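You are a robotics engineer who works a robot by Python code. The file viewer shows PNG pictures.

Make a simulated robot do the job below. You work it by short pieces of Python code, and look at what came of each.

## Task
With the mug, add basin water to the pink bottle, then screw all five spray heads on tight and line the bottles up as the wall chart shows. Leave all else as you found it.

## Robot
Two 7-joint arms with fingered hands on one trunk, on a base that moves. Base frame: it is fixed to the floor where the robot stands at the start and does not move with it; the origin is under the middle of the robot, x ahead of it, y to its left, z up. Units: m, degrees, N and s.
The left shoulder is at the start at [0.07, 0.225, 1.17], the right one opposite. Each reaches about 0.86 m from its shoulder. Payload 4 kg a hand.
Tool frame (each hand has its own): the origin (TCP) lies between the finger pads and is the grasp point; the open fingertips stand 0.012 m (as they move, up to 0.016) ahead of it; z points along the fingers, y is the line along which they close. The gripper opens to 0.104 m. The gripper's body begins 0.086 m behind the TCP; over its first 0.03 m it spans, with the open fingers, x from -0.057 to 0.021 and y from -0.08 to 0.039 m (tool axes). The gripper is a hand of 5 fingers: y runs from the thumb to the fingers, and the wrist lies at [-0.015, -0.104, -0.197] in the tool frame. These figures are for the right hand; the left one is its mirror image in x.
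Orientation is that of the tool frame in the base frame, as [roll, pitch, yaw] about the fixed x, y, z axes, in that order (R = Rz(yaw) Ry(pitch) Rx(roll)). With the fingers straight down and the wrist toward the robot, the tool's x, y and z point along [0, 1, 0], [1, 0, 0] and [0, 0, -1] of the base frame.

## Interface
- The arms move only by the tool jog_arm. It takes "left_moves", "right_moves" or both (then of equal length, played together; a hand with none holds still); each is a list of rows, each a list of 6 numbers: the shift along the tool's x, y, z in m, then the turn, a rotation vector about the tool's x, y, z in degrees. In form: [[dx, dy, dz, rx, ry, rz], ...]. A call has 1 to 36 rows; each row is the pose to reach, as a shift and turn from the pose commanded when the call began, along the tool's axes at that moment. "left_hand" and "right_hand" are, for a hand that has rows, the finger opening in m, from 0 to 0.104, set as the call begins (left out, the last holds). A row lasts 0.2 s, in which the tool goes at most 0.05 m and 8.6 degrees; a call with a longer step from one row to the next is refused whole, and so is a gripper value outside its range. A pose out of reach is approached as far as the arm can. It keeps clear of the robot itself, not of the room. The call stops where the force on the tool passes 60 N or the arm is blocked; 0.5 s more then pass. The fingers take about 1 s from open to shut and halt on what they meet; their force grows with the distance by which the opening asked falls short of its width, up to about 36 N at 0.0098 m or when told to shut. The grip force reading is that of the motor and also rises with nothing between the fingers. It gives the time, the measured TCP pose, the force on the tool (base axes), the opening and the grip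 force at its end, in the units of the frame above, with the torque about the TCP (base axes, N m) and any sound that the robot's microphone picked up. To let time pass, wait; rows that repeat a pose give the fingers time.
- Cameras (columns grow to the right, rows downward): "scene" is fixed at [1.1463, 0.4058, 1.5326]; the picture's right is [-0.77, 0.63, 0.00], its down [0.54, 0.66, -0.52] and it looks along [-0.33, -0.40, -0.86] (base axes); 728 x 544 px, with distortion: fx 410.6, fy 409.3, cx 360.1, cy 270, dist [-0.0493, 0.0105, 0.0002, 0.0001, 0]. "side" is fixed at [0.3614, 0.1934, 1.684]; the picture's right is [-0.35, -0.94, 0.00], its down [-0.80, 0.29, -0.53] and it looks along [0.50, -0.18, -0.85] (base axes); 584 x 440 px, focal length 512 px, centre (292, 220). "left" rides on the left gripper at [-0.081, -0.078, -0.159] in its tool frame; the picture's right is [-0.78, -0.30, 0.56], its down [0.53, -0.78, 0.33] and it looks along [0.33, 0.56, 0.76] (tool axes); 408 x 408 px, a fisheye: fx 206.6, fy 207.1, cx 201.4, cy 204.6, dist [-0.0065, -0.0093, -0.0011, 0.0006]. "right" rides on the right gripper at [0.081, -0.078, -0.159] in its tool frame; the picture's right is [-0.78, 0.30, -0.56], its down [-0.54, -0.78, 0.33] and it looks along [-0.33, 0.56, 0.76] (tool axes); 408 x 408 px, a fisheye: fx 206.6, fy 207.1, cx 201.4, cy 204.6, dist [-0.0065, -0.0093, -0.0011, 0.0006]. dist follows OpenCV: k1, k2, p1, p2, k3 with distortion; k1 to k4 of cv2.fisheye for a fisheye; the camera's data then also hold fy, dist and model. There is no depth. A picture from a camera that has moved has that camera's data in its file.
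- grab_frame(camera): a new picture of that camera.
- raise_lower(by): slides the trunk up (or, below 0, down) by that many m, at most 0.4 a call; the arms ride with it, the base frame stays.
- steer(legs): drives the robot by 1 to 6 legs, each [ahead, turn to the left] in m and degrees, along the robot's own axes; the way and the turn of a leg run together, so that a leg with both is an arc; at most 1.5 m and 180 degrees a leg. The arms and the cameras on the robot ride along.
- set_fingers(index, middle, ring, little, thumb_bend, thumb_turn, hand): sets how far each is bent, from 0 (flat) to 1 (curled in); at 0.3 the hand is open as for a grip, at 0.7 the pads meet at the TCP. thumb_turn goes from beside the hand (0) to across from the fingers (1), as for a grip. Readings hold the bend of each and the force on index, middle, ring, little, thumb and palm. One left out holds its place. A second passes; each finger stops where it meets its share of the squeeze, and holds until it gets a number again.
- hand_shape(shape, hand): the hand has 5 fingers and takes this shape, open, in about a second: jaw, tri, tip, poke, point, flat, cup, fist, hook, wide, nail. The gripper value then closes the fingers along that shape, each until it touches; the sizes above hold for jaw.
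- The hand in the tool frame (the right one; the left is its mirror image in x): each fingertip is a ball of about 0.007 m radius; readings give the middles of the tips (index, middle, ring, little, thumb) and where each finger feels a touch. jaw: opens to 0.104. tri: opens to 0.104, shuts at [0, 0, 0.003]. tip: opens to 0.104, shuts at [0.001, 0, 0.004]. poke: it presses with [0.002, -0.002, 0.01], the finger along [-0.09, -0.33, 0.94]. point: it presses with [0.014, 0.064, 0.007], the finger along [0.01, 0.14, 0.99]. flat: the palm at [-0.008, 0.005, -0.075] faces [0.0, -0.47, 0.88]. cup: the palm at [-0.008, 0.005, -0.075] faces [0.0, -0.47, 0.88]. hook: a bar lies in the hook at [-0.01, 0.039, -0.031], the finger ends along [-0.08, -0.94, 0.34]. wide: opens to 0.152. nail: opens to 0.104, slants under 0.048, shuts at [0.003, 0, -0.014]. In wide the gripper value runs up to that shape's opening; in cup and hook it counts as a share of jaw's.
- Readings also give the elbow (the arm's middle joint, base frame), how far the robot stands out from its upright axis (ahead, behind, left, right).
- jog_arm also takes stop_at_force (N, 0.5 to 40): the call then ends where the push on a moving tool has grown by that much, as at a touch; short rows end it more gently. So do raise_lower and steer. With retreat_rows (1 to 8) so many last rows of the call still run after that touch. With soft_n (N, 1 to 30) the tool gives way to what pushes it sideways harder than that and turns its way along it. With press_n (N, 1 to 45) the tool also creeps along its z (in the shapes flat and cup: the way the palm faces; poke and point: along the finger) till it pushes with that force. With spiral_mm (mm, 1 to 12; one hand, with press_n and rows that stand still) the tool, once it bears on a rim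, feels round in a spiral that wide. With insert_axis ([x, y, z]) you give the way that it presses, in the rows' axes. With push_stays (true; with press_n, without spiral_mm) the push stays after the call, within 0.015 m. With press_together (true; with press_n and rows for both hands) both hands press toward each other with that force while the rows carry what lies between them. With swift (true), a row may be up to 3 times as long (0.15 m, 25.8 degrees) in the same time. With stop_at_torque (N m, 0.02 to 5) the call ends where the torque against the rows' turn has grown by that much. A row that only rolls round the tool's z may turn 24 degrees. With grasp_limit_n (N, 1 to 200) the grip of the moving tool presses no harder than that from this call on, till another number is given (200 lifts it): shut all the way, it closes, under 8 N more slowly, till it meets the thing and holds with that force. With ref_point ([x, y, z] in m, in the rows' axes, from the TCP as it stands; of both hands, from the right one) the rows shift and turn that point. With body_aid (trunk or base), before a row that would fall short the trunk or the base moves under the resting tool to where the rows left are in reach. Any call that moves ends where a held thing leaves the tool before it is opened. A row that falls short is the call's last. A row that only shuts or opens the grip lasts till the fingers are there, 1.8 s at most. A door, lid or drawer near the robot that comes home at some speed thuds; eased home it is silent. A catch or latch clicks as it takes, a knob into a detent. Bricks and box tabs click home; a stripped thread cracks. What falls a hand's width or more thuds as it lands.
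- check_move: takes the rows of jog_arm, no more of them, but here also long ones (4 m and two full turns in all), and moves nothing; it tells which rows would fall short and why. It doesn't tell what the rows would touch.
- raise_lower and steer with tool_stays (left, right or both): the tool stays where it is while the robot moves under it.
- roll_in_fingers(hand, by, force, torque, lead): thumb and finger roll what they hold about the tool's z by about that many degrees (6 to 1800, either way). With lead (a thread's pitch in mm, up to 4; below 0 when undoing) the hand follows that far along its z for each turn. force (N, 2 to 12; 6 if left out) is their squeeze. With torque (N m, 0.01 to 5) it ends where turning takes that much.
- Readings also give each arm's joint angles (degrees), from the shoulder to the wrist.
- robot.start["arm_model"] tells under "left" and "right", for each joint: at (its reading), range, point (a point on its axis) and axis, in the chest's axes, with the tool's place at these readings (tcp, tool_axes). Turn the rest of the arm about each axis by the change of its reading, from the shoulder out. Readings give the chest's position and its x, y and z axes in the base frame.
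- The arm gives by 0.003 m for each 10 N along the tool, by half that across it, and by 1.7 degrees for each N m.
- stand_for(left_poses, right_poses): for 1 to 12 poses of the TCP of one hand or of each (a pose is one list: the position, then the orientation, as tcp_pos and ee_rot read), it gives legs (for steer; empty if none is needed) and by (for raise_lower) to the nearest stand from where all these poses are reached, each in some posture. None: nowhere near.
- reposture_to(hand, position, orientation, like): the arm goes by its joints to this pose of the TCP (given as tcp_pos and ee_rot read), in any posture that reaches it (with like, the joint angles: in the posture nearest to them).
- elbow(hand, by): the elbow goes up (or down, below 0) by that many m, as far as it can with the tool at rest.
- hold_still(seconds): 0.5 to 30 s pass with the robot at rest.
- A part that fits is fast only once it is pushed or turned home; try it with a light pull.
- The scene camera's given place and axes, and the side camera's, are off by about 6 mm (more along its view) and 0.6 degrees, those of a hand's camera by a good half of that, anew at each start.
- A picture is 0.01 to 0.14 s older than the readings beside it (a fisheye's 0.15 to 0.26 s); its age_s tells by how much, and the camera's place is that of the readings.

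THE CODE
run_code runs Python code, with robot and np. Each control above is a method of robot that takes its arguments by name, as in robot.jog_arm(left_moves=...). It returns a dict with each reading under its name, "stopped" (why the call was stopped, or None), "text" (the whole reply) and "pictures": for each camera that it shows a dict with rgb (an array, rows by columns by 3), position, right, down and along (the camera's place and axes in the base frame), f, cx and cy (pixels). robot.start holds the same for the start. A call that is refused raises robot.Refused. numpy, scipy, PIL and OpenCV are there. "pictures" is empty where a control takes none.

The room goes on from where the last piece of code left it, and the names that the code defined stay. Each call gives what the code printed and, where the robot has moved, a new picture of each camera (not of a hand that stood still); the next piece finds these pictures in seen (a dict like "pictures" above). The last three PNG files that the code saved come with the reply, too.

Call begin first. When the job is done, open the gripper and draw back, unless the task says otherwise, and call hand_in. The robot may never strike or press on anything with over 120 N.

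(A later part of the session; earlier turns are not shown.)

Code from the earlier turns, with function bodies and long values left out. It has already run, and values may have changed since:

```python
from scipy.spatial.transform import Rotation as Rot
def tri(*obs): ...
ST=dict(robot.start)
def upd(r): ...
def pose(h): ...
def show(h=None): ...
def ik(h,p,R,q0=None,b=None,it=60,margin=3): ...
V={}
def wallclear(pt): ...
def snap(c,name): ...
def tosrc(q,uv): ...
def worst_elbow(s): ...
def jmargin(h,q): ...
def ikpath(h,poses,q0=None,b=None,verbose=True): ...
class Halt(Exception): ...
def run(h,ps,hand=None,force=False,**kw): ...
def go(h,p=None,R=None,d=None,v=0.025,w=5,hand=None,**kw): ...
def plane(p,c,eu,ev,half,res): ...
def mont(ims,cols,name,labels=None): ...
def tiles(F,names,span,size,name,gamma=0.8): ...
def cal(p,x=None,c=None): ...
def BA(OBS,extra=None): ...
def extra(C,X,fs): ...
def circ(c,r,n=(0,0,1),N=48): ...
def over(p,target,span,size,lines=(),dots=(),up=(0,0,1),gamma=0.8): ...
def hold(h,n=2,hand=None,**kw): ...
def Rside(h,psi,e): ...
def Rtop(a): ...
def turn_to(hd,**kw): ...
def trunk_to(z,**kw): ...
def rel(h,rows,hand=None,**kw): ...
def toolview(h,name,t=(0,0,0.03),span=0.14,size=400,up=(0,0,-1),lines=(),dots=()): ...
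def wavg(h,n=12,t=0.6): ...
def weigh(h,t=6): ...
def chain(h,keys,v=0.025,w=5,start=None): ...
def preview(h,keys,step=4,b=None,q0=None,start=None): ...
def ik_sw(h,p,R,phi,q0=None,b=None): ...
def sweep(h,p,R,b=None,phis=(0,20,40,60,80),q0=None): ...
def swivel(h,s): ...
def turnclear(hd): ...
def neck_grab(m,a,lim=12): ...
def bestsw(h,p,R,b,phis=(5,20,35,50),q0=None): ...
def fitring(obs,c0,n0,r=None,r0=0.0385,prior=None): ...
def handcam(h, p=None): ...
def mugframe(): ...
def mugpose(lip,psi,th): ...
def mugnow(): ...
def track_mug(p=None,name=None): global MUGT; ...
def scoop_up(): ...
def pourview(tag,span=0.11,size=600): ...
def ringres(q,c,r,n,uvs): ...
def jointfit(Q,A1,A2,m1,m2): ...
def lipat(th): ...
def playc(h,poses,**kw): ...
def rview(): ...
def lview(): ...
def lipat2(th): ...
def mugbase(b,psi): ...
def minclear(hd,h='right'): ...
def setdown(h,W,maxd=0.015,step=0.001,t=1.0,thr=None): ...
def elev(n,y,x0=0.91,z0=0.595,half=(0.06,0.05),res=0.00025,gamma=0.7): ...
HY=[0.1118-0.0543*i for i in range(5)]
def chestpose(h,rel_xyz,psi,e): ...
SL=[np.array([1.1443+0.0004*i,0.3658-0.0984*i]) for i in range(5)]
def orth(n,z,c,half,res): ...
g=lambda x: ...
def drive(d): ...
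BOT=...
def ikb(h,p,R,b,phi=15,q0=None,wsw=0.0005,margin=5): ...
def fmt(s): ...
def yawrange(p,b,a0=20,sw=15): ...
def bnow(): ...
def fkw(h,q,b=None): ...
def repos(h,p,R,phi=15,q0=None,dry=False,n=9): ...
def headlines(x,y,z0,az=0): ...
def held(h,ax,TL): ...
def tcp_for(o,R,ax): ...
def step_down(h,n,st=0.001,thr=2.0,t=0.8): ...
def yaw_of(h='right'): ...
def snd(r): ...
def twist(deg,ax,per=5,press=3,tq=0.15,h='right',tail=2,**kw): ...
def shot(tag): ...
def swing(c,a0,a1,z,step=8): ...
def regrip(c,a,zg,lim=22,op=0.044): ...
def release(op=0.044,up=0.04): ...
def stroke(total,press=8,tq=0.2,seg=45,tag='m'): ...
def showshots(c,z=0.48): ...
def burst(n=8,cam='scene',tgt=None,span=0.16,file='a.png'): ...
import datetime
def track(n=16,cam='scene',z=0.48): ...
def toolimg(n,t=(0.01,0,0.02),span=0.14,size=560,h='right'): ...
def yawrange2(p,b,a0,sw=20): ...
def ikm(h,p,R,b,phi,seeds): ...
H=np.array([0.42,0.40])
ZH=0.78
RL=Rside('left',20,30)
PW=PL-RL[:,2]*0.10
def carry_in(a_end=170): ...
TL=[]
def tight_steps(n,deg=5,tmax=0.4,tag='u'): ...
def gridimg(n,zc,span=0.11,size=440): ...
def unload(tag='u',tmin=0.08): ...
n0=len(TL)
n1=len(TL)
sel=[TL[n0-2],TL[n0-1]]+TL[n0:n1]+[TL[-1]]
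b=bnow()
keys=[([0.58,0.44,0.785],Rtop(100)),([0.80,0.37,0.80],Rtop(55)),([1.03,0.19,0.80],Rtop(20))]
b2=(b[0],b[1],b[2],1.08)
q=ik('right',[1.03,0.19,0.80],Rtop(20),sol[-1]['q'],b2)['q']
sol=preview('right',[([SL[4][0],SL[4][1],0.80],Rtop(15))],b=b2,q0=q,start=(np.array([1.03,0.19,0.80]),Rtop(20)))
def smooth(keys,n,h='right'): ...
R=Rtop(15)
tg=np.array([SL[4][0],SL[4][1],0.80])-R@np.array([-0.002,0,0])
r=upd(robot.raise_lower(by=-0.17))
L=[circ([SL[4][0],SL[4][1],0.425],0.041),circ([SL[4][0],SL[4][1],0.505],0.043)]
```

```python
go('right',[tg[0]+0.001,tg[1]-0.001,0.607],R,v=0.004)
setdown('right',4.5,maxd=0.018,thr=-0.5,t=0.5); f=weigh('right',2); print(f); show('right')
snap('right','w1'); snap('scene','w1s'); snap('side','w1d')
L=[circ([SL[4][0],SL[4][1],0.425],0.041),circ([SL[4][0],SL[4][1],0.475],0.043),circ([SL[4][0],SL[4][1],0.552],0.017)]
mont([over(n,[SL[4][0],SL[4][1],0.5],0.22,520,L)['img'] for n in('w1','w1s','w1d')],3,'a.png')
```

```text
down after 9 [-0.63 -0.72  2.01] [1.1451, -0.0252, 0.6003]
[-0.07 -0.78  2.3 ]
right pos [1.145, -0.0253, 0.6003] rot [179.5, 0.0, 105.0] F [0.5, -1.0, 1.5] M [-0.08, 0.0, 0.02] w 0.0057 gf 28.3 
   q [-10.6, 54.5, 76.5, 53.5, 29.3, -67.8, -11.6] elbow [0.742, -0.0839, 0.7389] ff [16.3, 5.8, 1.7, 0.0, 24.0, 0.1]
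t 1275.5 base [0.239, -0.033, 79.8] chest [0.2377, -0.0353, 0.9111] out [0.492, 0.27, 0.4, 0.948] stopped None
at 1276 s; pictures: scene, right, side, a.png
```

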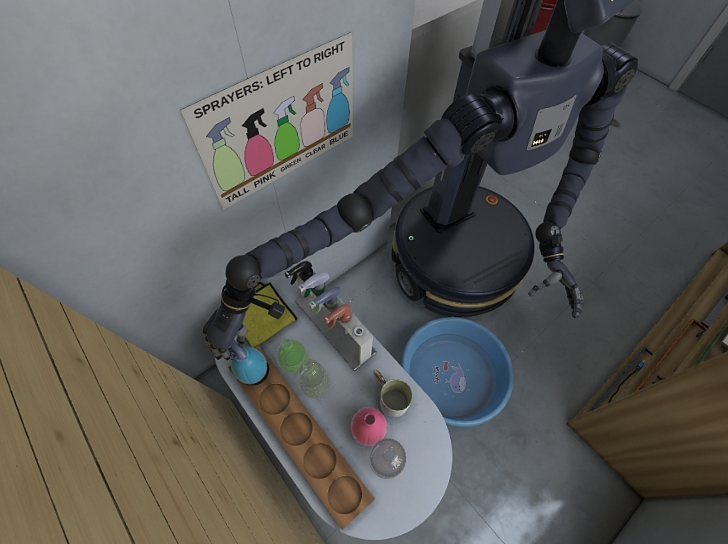

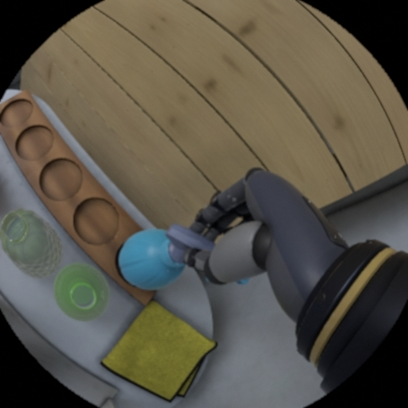

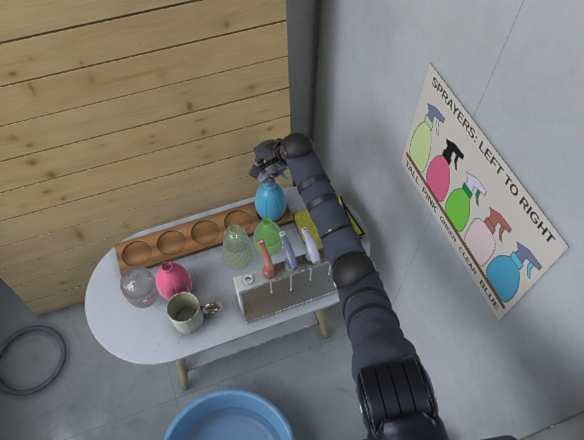

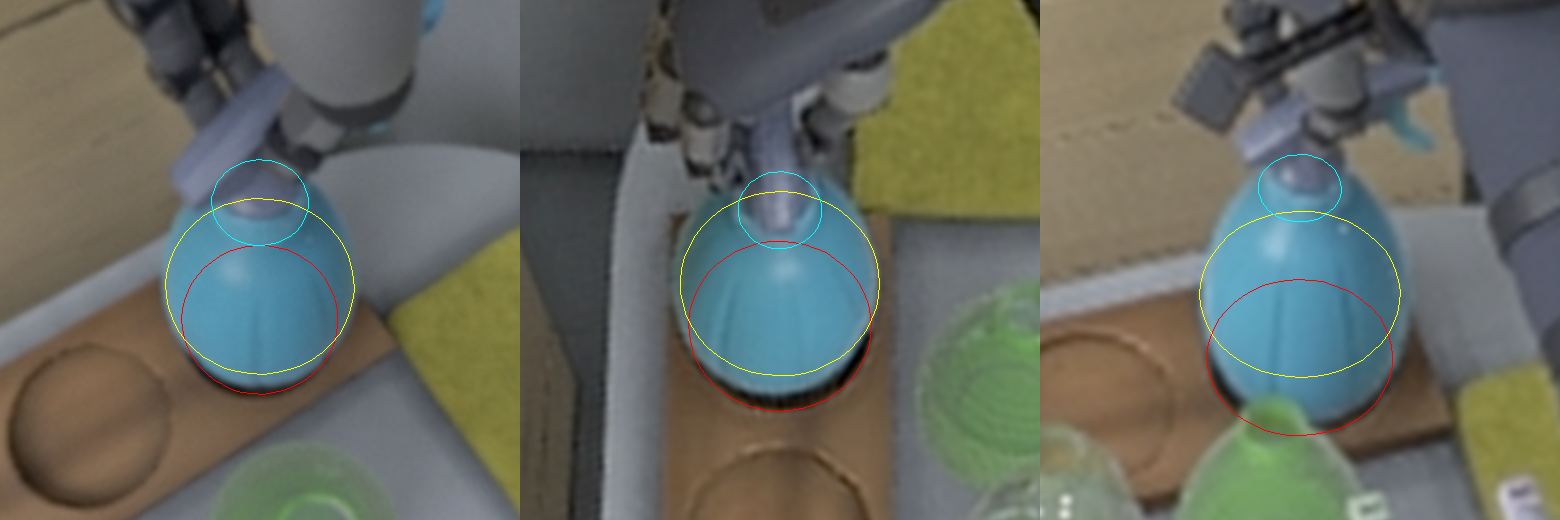

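```python
rel('right',[[0,0,-0.0007,0,0,0]]); hold('right',2,0.0,grasp_limit_n=6); hold('right',5,0.044); print(weigh('right',1))
r=upd(robot.raise_lower(by=0.10)); upd(robot.hold_still(seconds=1))
snap('right','w2'); snap('scene','w2s'); snap('side','w2d')
mont([over(n,[SL[4][0],SL[4][1],0.52],0.24,560,L)['img'] for n in('w2','w2s','w2d')],3,'a.png')
```

```text
[-0.01 -0.13 -0.17]
at 1288 s; pictures: scene, right, left, side, a.png
```

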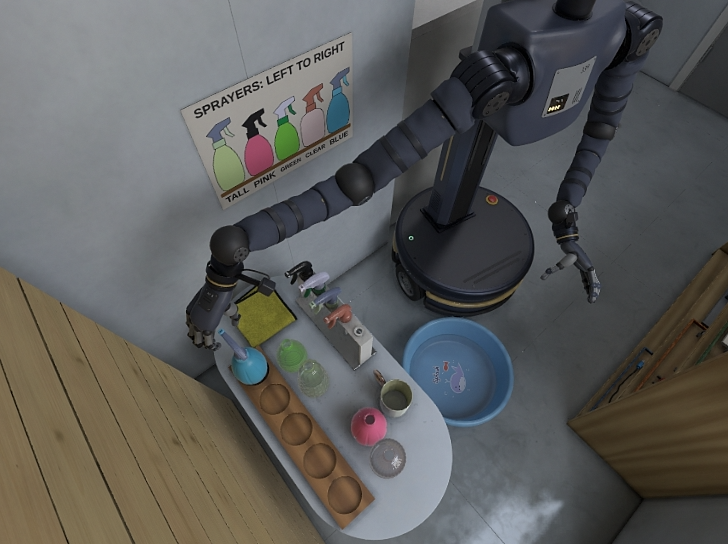

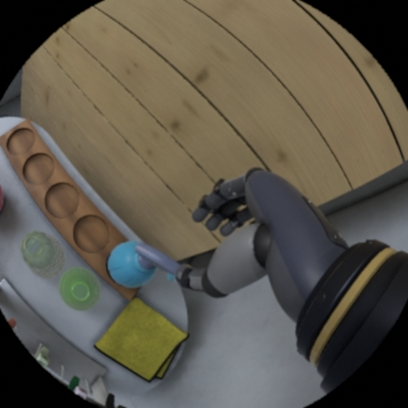

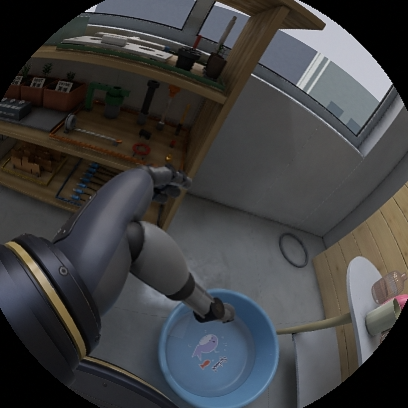

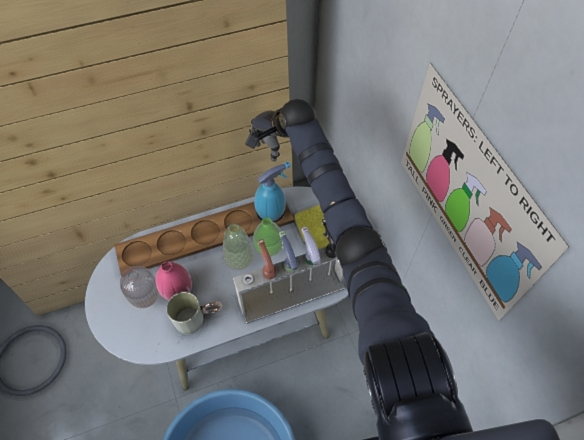

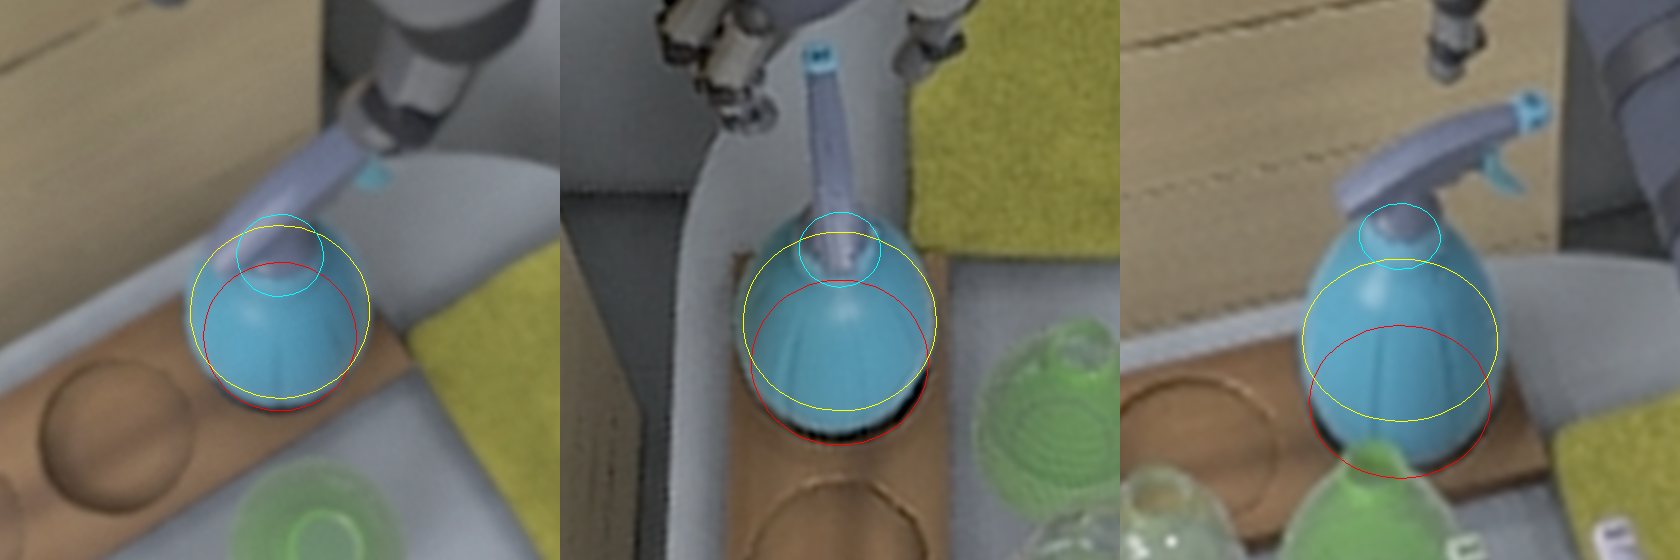

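```python
c=[(n,np.round(p['position'],2).tolist()) for n,p in V.items() if p.get('cam') in('left','right') and p['position'][0]>0.6 and p['position'][2]<0.72]
print(c)
```

```text
[('l4', [0.67, 0.32, 0.71]), ('r7', [0.92, 0.31, 0.71]), ('l10', [0.68, 0.41, 0.6]), ('r11', [0.61, -0.02, 0.49]), ('l11', [0.76, 0.32, 0.58]), ('l12', [0.76, 0.32, 0.6]), ('r12', [0.61, -0.02, 0.49]), ('r17', [0.72, 0.22, 0.65]), ('m1r', [0.78, 0.3, 0.63]), ('p4l', [0.61, 0.25, 0.63]), ('p5l', [0.61, 0.25, 0.63]), ('w0l', [0.62, 0.17, 0.61]), ('v1r', [0.74, 0.22, 0.66]), ('r21', [0.6, 0.17, 0.64]), ('r22', [0.61, 0.02, 0.52]), ('l23', [0.72, 0.39, 0.65]), ('r24', [0.61, 0.02, 0.67])]
at 1288 s; pictures: none, as the robot has not moved
```

```python
ims=[elev(n,HY[k]) for n in('r7','r17') for k in(1,2,3,4)]+[elev('sc0',HY[k]) for k in (1,2,3,4)]
mont(ims,4,'a.png')
snap('scene','x0s'); snap('side','x0d')
Q={n:over(n,[1.012,0.34,0.53],0.2,700,gamma=0.9) for n in('x0s','x0d','q0','n0')}
mont([Q[n]['img'] for n in Q],2,'b.png',labels=list(Q))
```

```text
at 1291 s; pictures: a.png, b.png
```

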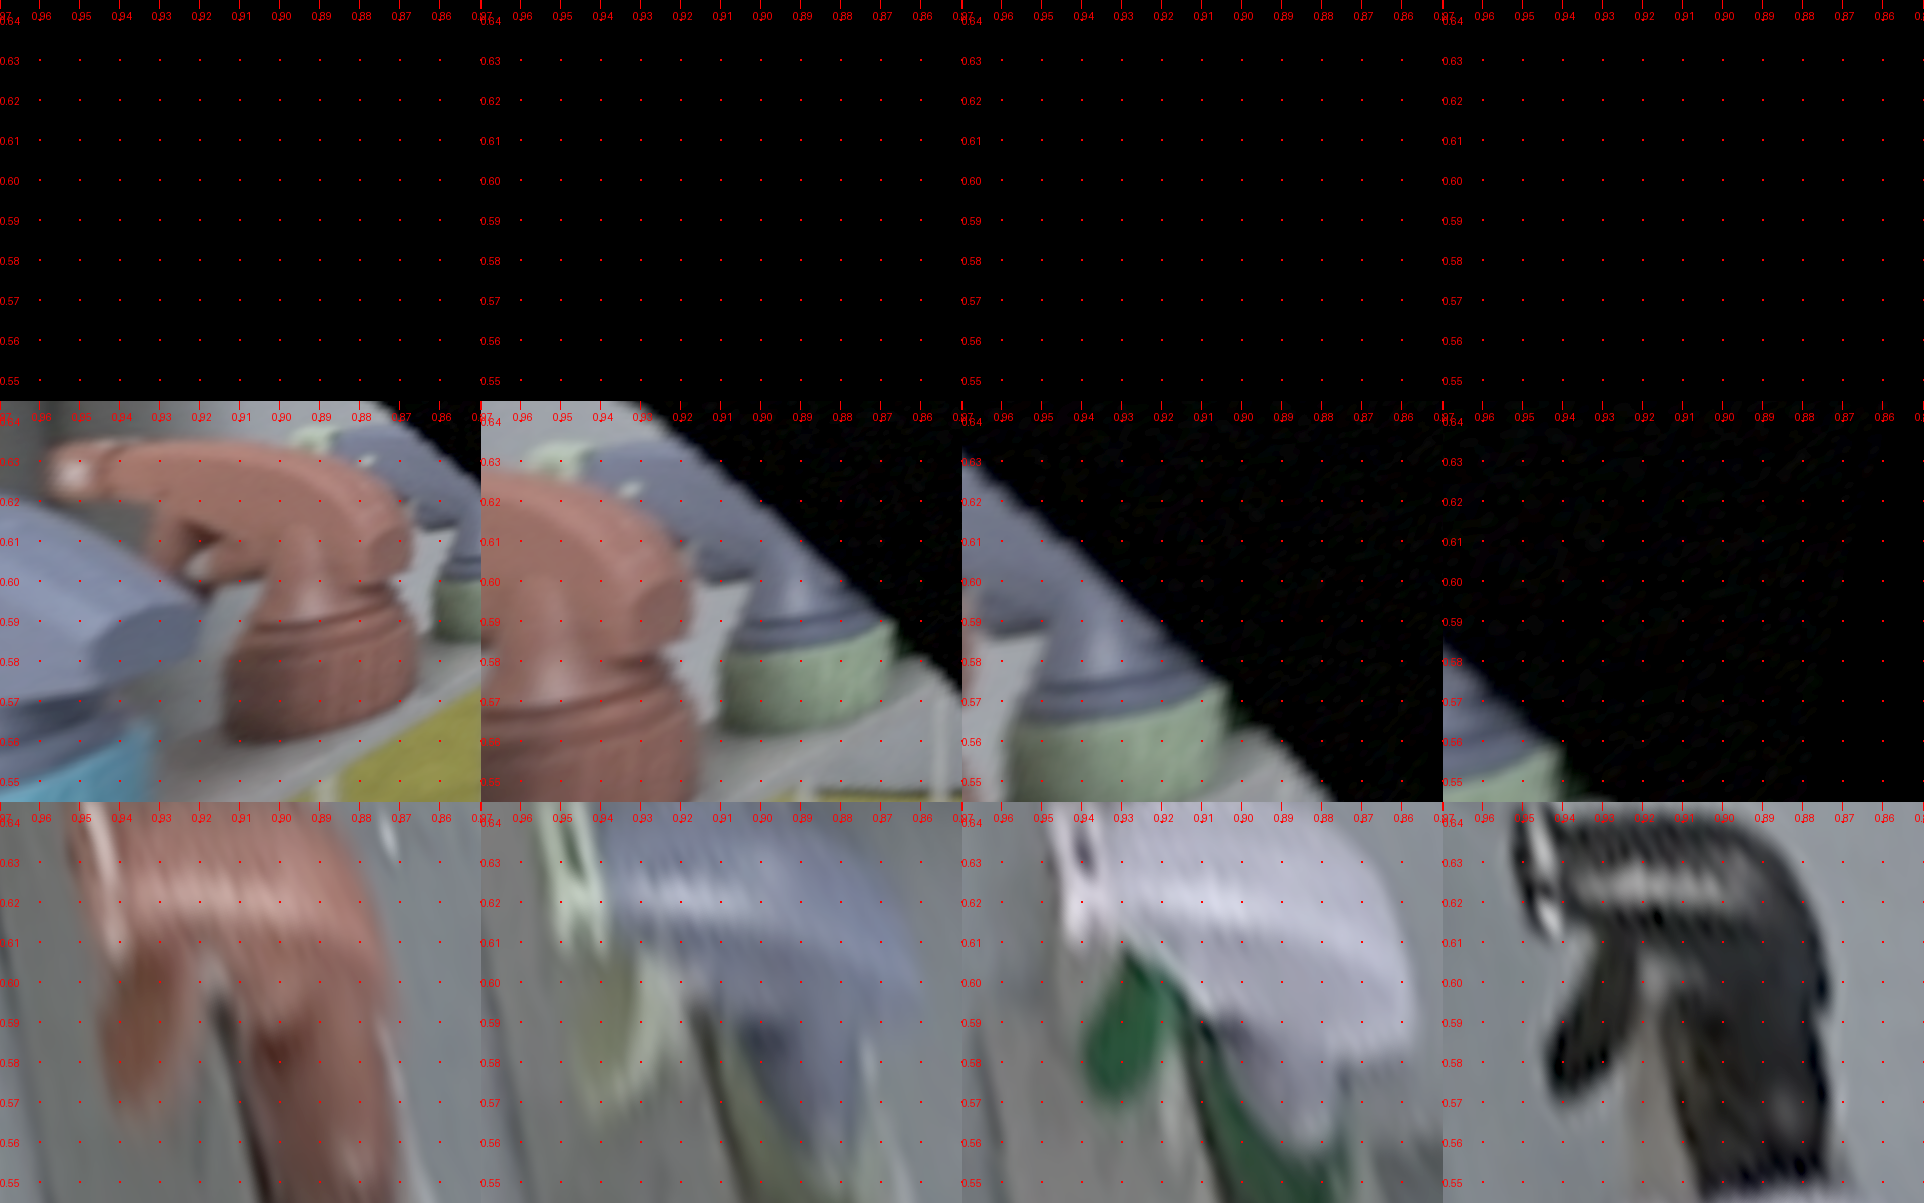

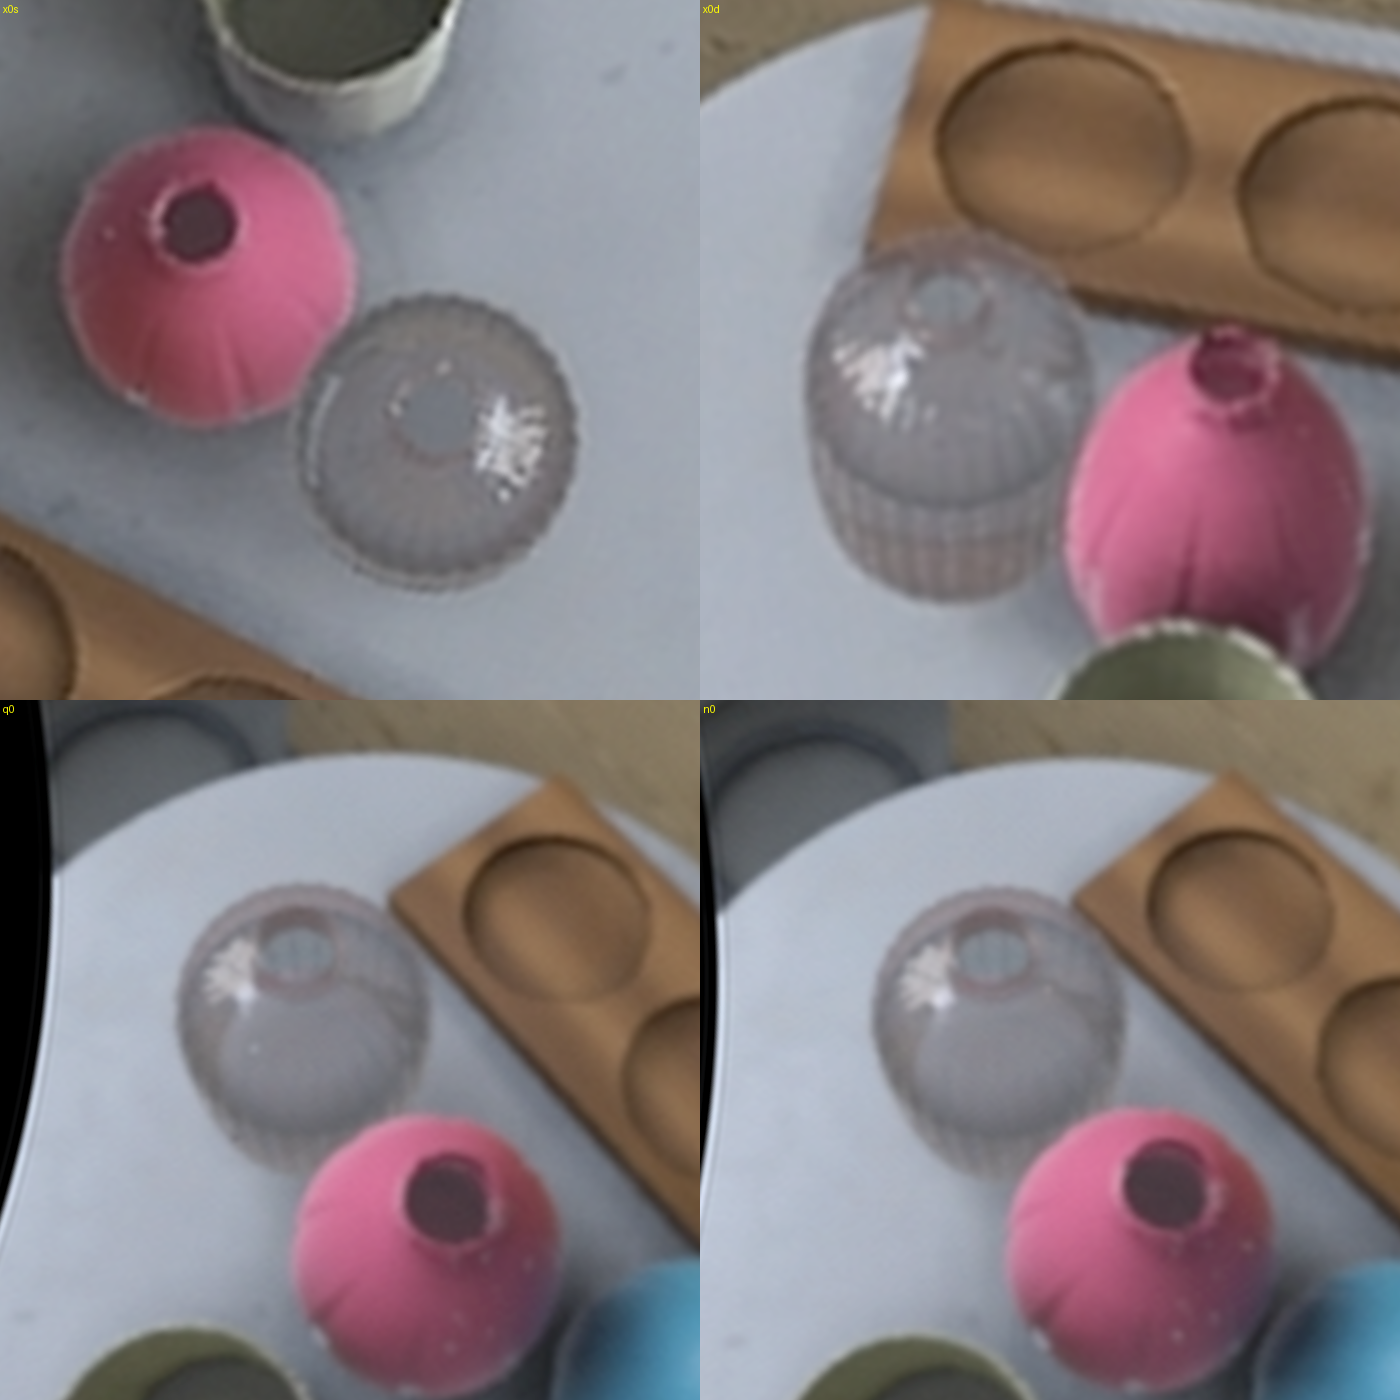

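```python
print('clear',tri((Q['x0s'],(437,415)),(Q['x0d'],(249,288)),(Q['q0'],(297,243)),(Q['n0'],(295,243))))
print('pink',tri((Q['x0s'],(200,224)),(Q['x0d'],(534,365)),(Q['q0'],(450,492)),(Q['n0'],(467,480))))
def clock(s=''): print('##',s,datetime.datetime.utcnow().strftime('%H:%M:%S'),'sim',ST['t'])
clock()
trunk_to(1.19)
upd(robot.hand_shape(shape='tri',hand='right'))
def to_head(k,x=0.892):
    repos('right',[x,HY[k],0.73],Rtop(90),15,q0=[-8,22,72,82,50,-92,-76])
    go('right',[x,HY[k],0.655],Rtop(90),v=0.02,hand=0.034)
def pick_head(k,x=0.892,z=0.620,zl=0.755):
    r=go('right',[x,HY[k],z],Rtop(90),v=0.005,stop_at_force=2.5)
    if r['stopped']: show('right'); raise Halt('touch')
    hold('right',4,0.0,grasp_limit_n=4); r=hold('right',2,0.0,grasp_limit_n=12)
    p0,R0=pose('right'); print('grip',p0,ST['right_gripper_width'],ST['right_finger forces'],r.get('right_touch'))
    if not 0.006<ST['right_gripper_width']<0.02: raise Halt('width')
    r=rel('right',[[0,0,-(zl-p0[2])*(i+1)/28,0,0,0] for i in range(28)],stop_at_force=2.5)
    if r['stopped']: show('right'); raise Halt('caught')
    ax=R0.T@(np.array([0.889,HY[k],0.571])-p0); tc=r['right_touch']; ax[1]=(tc[4][1]+(tc[0][1]+tc[1][1])/2)/2
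    print('AX',ax); return ax
to_head(1); show('right'); snap('right','y0'); snap('side','y0d')
L=headlines(0.889,HY[1],0.569)
mont([over(n,[0.9,HY[1],0.60],0.16,560,L)['img'] for n in('y0','y0d')],2,'a.png'); clock()
```

```text
clear (array([1.0182, 0.3711, 0.5426]), [0.0004, 0.0003, 0.0012, 0.0005])
pink (array([1.0033, 0.2874, 0.5562]), [0.0007, 0.0018, 0.001, 0.0005])
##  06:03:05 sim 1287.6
err 0.0000 q [-8, 21, 77, 82, 50, -95, -80] sw 15 el [0.6, -0.07, 0.89] wall 0.25 min z 0.730 elbow wall 0.24
right pos [0.892, 0.0572, 0.6535] rot [-179.8, 0.1, 179.9] F [0.0, -0.4, 0.2] M [0.01, 0.01, -0.02] w 0.0386 gf 0.2 
   q [-8.8, 21.1, 73.0, 68.6, 51.4, -83.9, -87.9] elbow [0.5986, -0.07, 0.8901] ff [0.0, 0.1, 0.0, 0.1, 0.0, 0.1]
t 1301.7 base [0.239, -0.033, 79.8] chest [0.2381, -0.0346, 1.19] out [0.492, 0.27, 0.4, 0.707] stopped None
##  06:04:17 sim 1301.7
at 1302 s; pictures: scene, right, left, side, a.png
```

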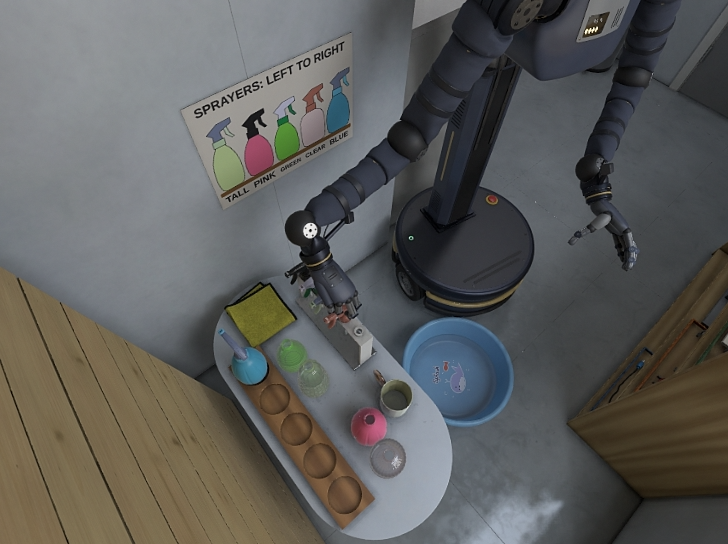

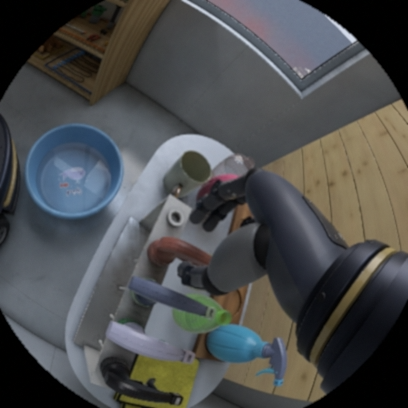

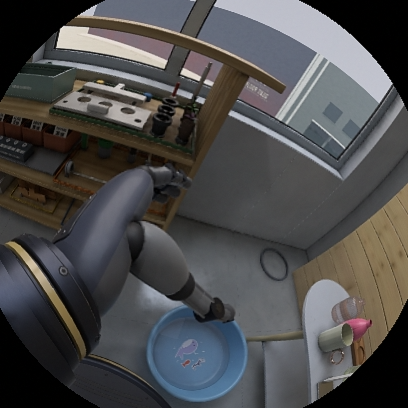

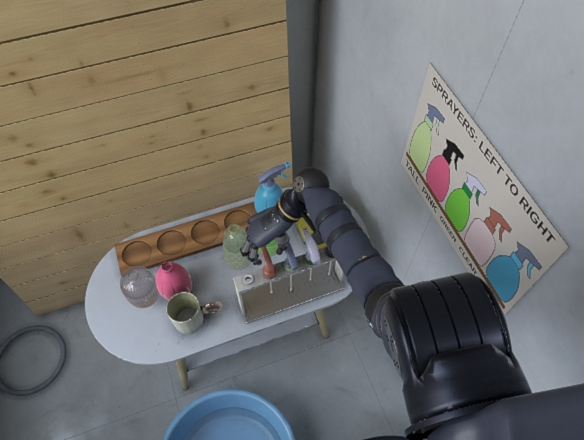

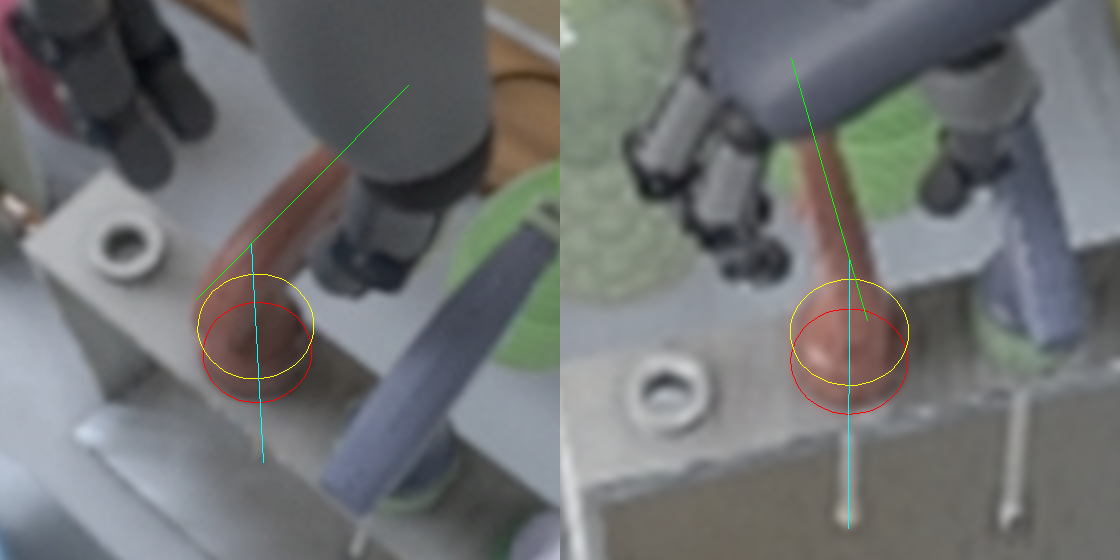

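```python
BOT['clear']=np.array([1.0182,0.3711,0.5426]); BOT['pink']=np.array([1.0033,0.2874,0.556])
AX=pick_head(1); clock()
def over_mouth(m,AX,TL_,a,via,tz,tag):
    R=Rtop(a); z=ST['right_tcp_pos'][2]
    run('right',smooth([([via[0],via[1],z],Rtop((90+a)/2))],max(6,int(np.linalg.norm(np.array(via)-pose('right')[0][:2])/0.02))))
    trunk_to(tz,tool_stays='right')
    tg=tcp_for(m+[0,0,TL_+0.018],R,AX)
    run('right',smooth([([tg[0],tg[1],max(tg[2],z-0.02)],R),(tg,R)],12)); show('right')
    look_tip(m,AX,TL_,tag)
def look_tip(m,AX,TL_,tag):
    snap('right',tag); snap('scene',tag+'s'); snap('side',tag+'d')
    L,o,tip=held('right',AX,TL_); L+=[circ(m,0.013),circ(m,0.0105)]
    mont([over(n,m+[0,0,0.03],0.12,520,L)['img'] for n in(tag,tag+'s',tag+'d')]+[over(n,m+[0,0,0.03],0.12,520)['img'] for n in(tag,tag+'s',tag+'d')],3,'a.png')
m=BOT['clear']
for tz in (1.05,1.07): print(tz,fmt(ikb('right',tcp_for(m+[0,0,0.113+0.018],Rtop(78),AX),Rtop(78),(0.239,-0.035,79.8,tz),20)))
over_mouth(m,AX,0.113,78,[0.95,0.28],1.05,'y1'); clock()
```

```text
grip [0.8929 0.0577 0.6208] 0.0064 [5.9, 5.7, 0.0, 0.0, 11.7, 0.1] [[0.0085, 0.0054, 0.0037], [-0.0088, 0.005, 0.0042], None, None, [0.0009, -0.0078, 0.0038]]
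AX [ 0.004  -0.0022  0.0498]
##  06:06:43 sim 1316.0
1.05 err 0.0000 q [43, 50, 17, 36, 47, -70, -49] sw 20 el [0.75, 0.1, 0.91] wall 0.42
1.07 err 0.0000 q [43, 49, 16, 33, 47, -67, -51] sw 20 el [0.75, 0.11, 0.93] wall 0.43
right pos [1.0205, 0.3739, 0.7212] rot [179.9, -0.2, 167.7] F [-1.2, 0.5, 0.3] M [-0.02, 0.02, -0.01] w 0.006 gf 11.9 
   q [46.9, 43.9, 33.7, 35.6, 28.9, -73.4, -54.0] elbow [0.7365, 0.1284, 0.9065] ff [6.3, 5.6, 0.0, 0.0, 12.3, 0.0]
t 1324.7 base [0.239, -0.033, 79.8] chest [0.2389, -0.0347, 1.0503] out [0.59, 0.27, 0.4, 0.763] stopped None
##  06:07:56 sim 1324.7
at 1325 s; pictures: scene, right, left, side, a.png
```

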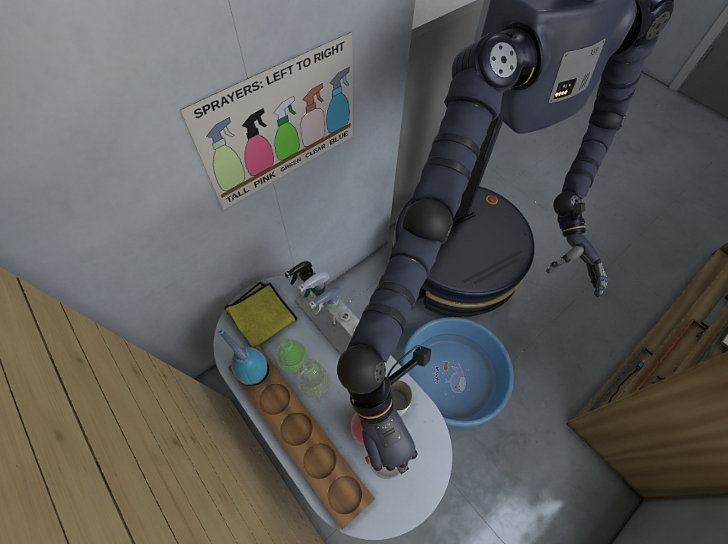

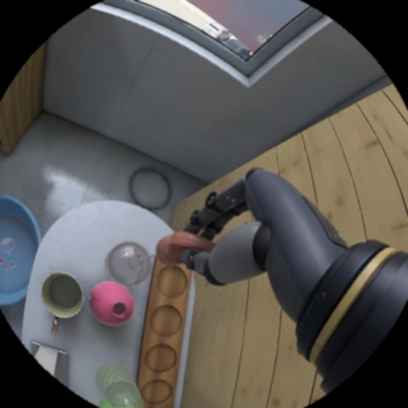

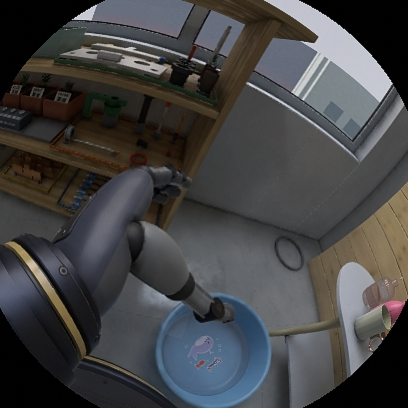

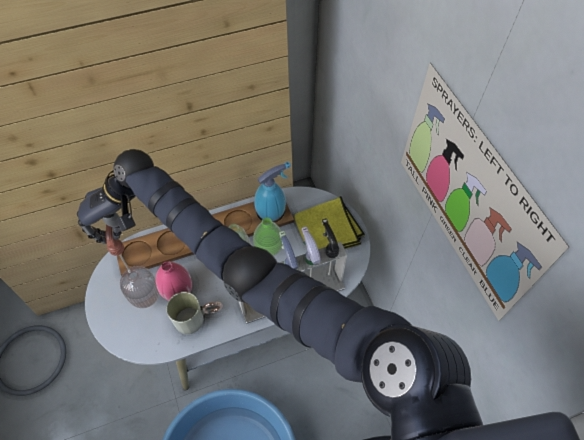

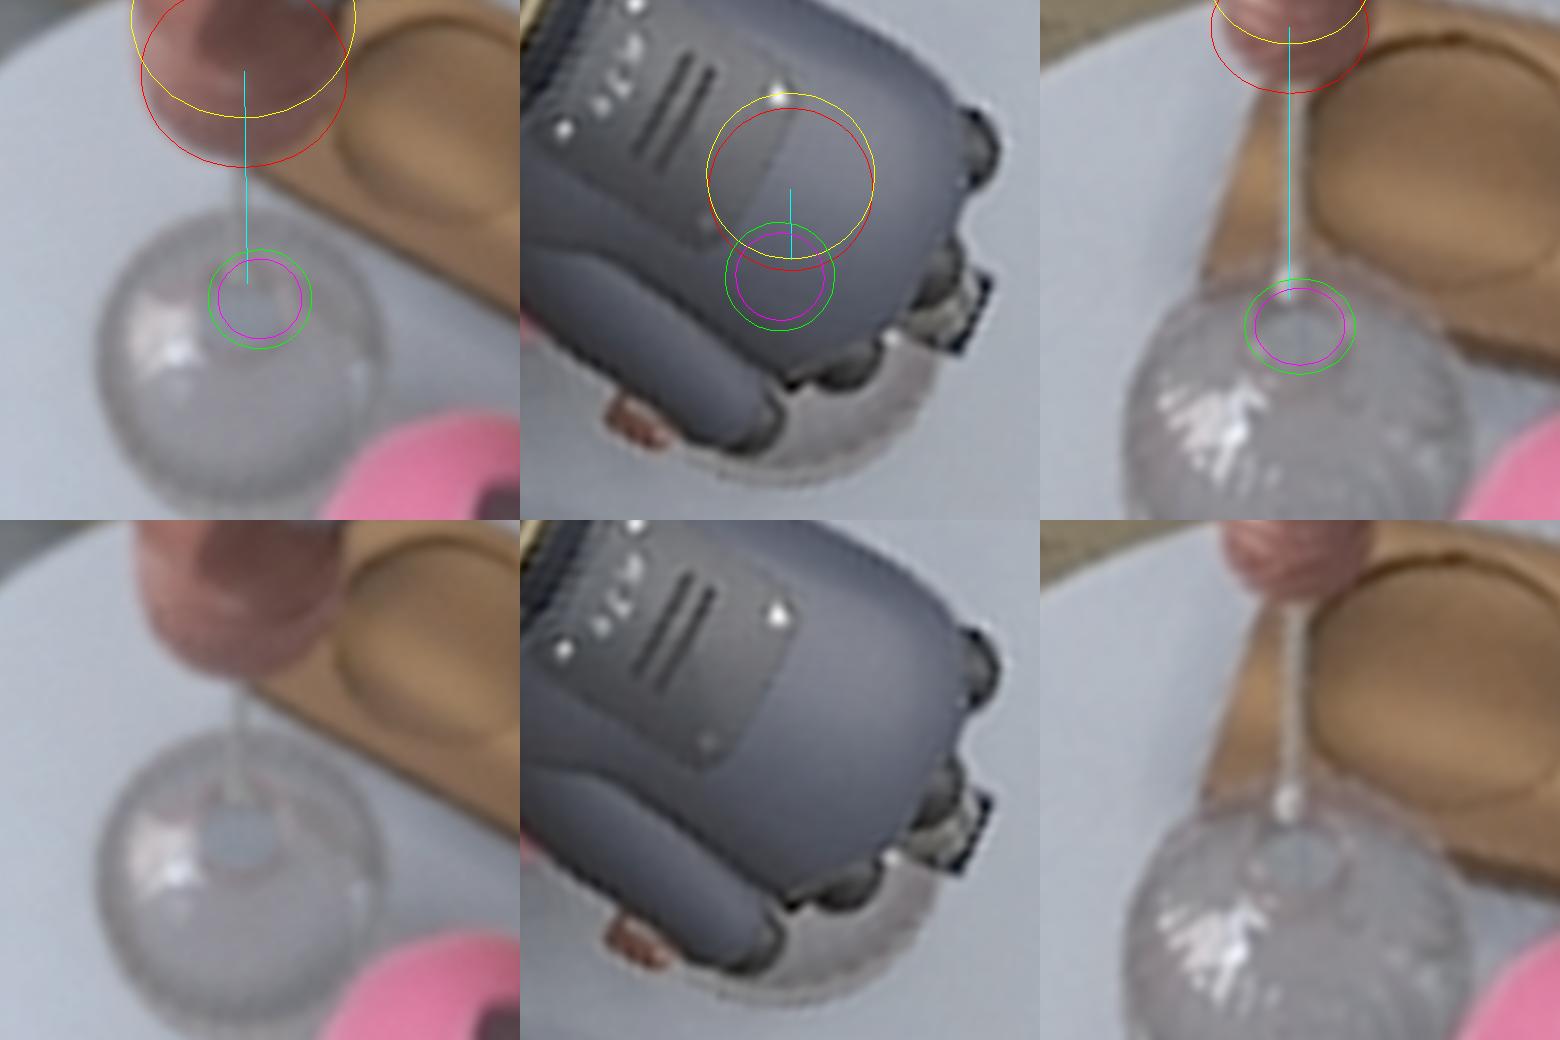

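```python
def insert(m,AX,TL_):
    p,R=pose('right'); d=(p+R@AX)[2]-m[2]
    r=upd(robot.raise_lower(by=-float(d-0.006),stop_at_force=2))
    if r['stopped']: show('right'); raise Halt('tube touch '+r['stopped'])
    r=rel('right',[[0,0,0.001*(i+1),0,0,0] for i in range(18)],stop_at_force=1.5)
    p,R=pose('right'); print('collar bottom - mouth %.4f'%((p+R@AX)[2]-m[2]),ST['right_force'])
insert(m,AX,0.113); clock()
names=[]; shot('z0')
r=twist(30,AX,press=3); shot('z1'); clock()
def seatview(m):
    mont([over(n,m+[0,0,0.0],0.12,440)['img'] for n in names]+[over(n+'d',m+[0,0,0.0],0.14,440)['img'] for n in names],len(names),'a.png')
seatview(m)
```

```text
STOPPED stopped in row 5 (right hand): the force on the tool changed by as much as was asked; the commanded pose now lies on the row's line, as far along as the tool got
collar bottom - mouth 0.0035 [-0.3, -1.0, -0.5]
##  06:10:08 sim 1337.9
yaw 47.9 axis [1.0154 0.3717 0.5379] F [-0.6, -0.63, -0.13] M [-0.02, 0.06, -0.01] w 0.0052 [6.2, 5.3, 0.0, 0.1, 12.2, 0.1] q [37, 35, 37, 54, 12, -69, -18] {}
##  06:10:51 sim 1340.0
at 1340 s; pictures: scene, right, left, side, a.png
```

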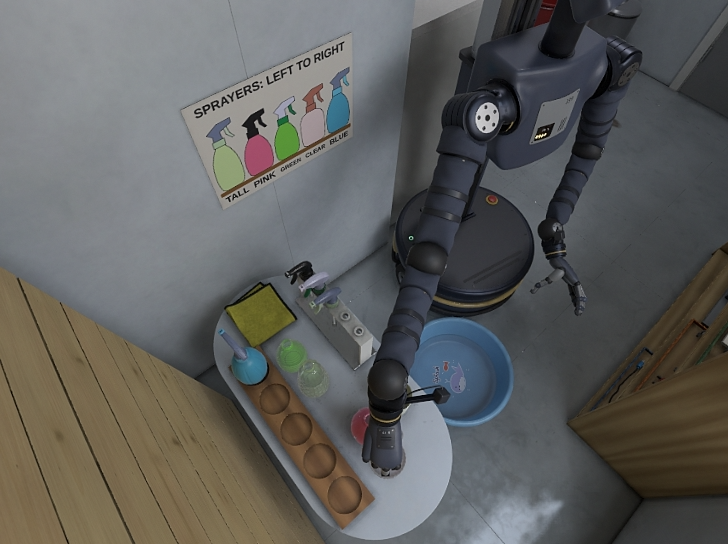

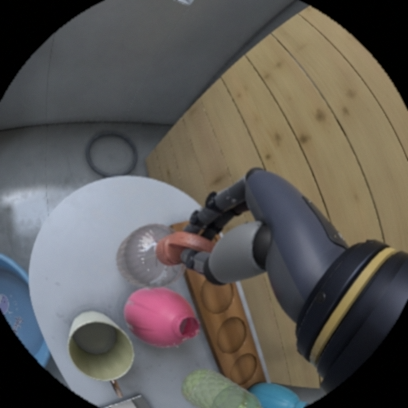

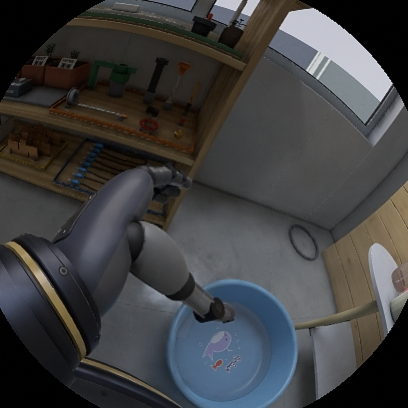

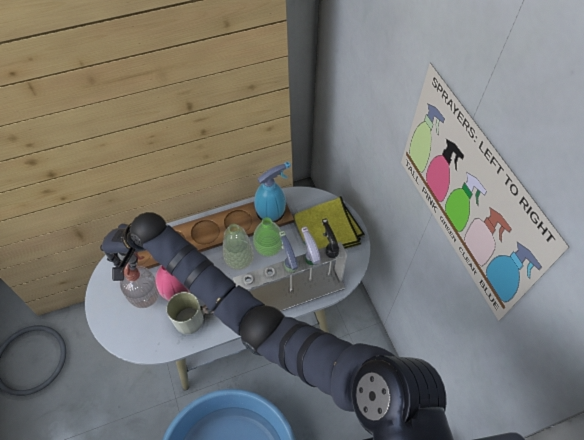

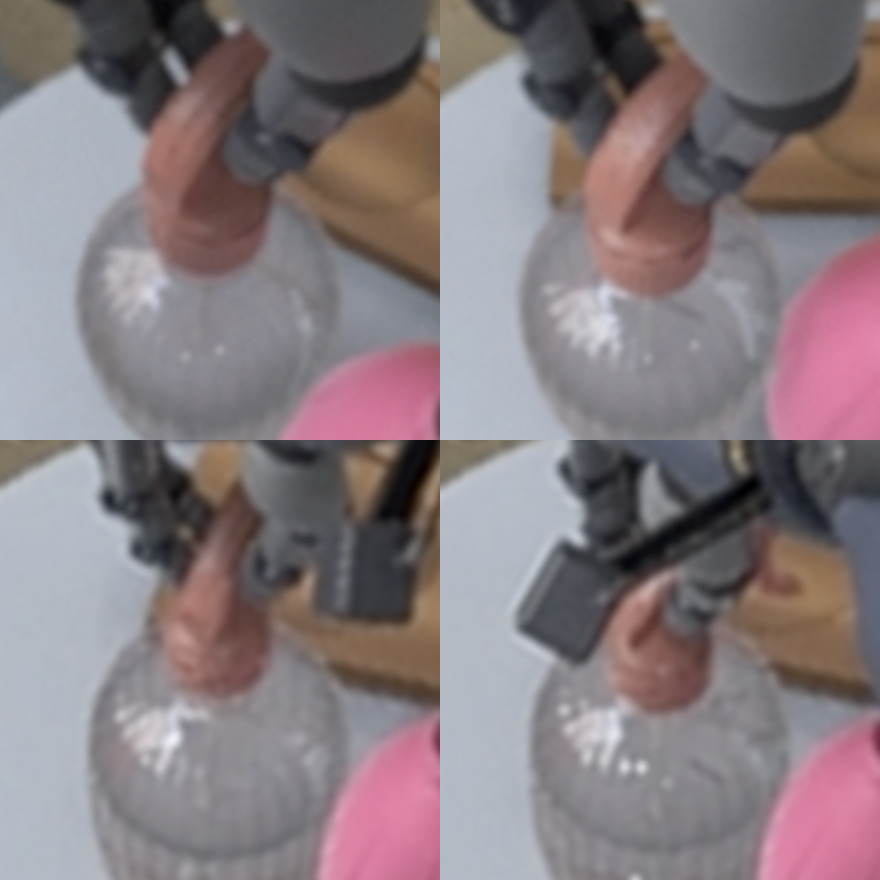

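```python
r=twist(-32,AX,press=3,tq=None); hold('right',2,0.0,grasp_limit_n=20); hold('right',4,press_n=7)
p,R=pose('right'); print('seated at',(p+R@AX)[2]-m[2],ST['right_mean force'])
names=[]; shot('z2')
r=twist(56,AX,per=5,press=8,tq=0.2,tail=1); shot('z3')
if not r['stopped']: r=twist(54,AX,per=5,press=8,tq=0.2,tail=2); shot('z4')
seatview(m); clock()
```

```text
yaw 79.8 axis [1.0153 0.3724 0.5371] F [0.68, 0.48, 2.24] M [-0.04, -0.01, -0.04] w 0.006 [7.1, 5.4, 0.0, 0.0, 11.8, 0.0] q [48, 45, 32, 31, 30, -71, -58] {}
seated at -0.00578267454197634 [-1.14, 0.57, 4.81]
yaw 24.0 axis [1.0152 0.3726 0.5354] F [-0.8, 1.4, 6.6] M [0.01, 0.01, 0.02] w 0.0054 [10.5, 10.1, 0.1, 0.0, 21.3, 0.1] q [37, 31, 34, 58, -7, -69, 11] {}
yaw -30.0 axis [1.015  0.3734 0.5349] F [0.66, 1.67, 7.99] M [0.05, 0.06, 0.0] w 0.0059 [10.8, 10.1, 0.0, 0.0, 22.8, 0.0] q [56, 30, 27, 31, -43, -80, 73] {}
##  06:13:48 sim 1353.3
at 1353 s; pictures: scene, right, side, a.png
```

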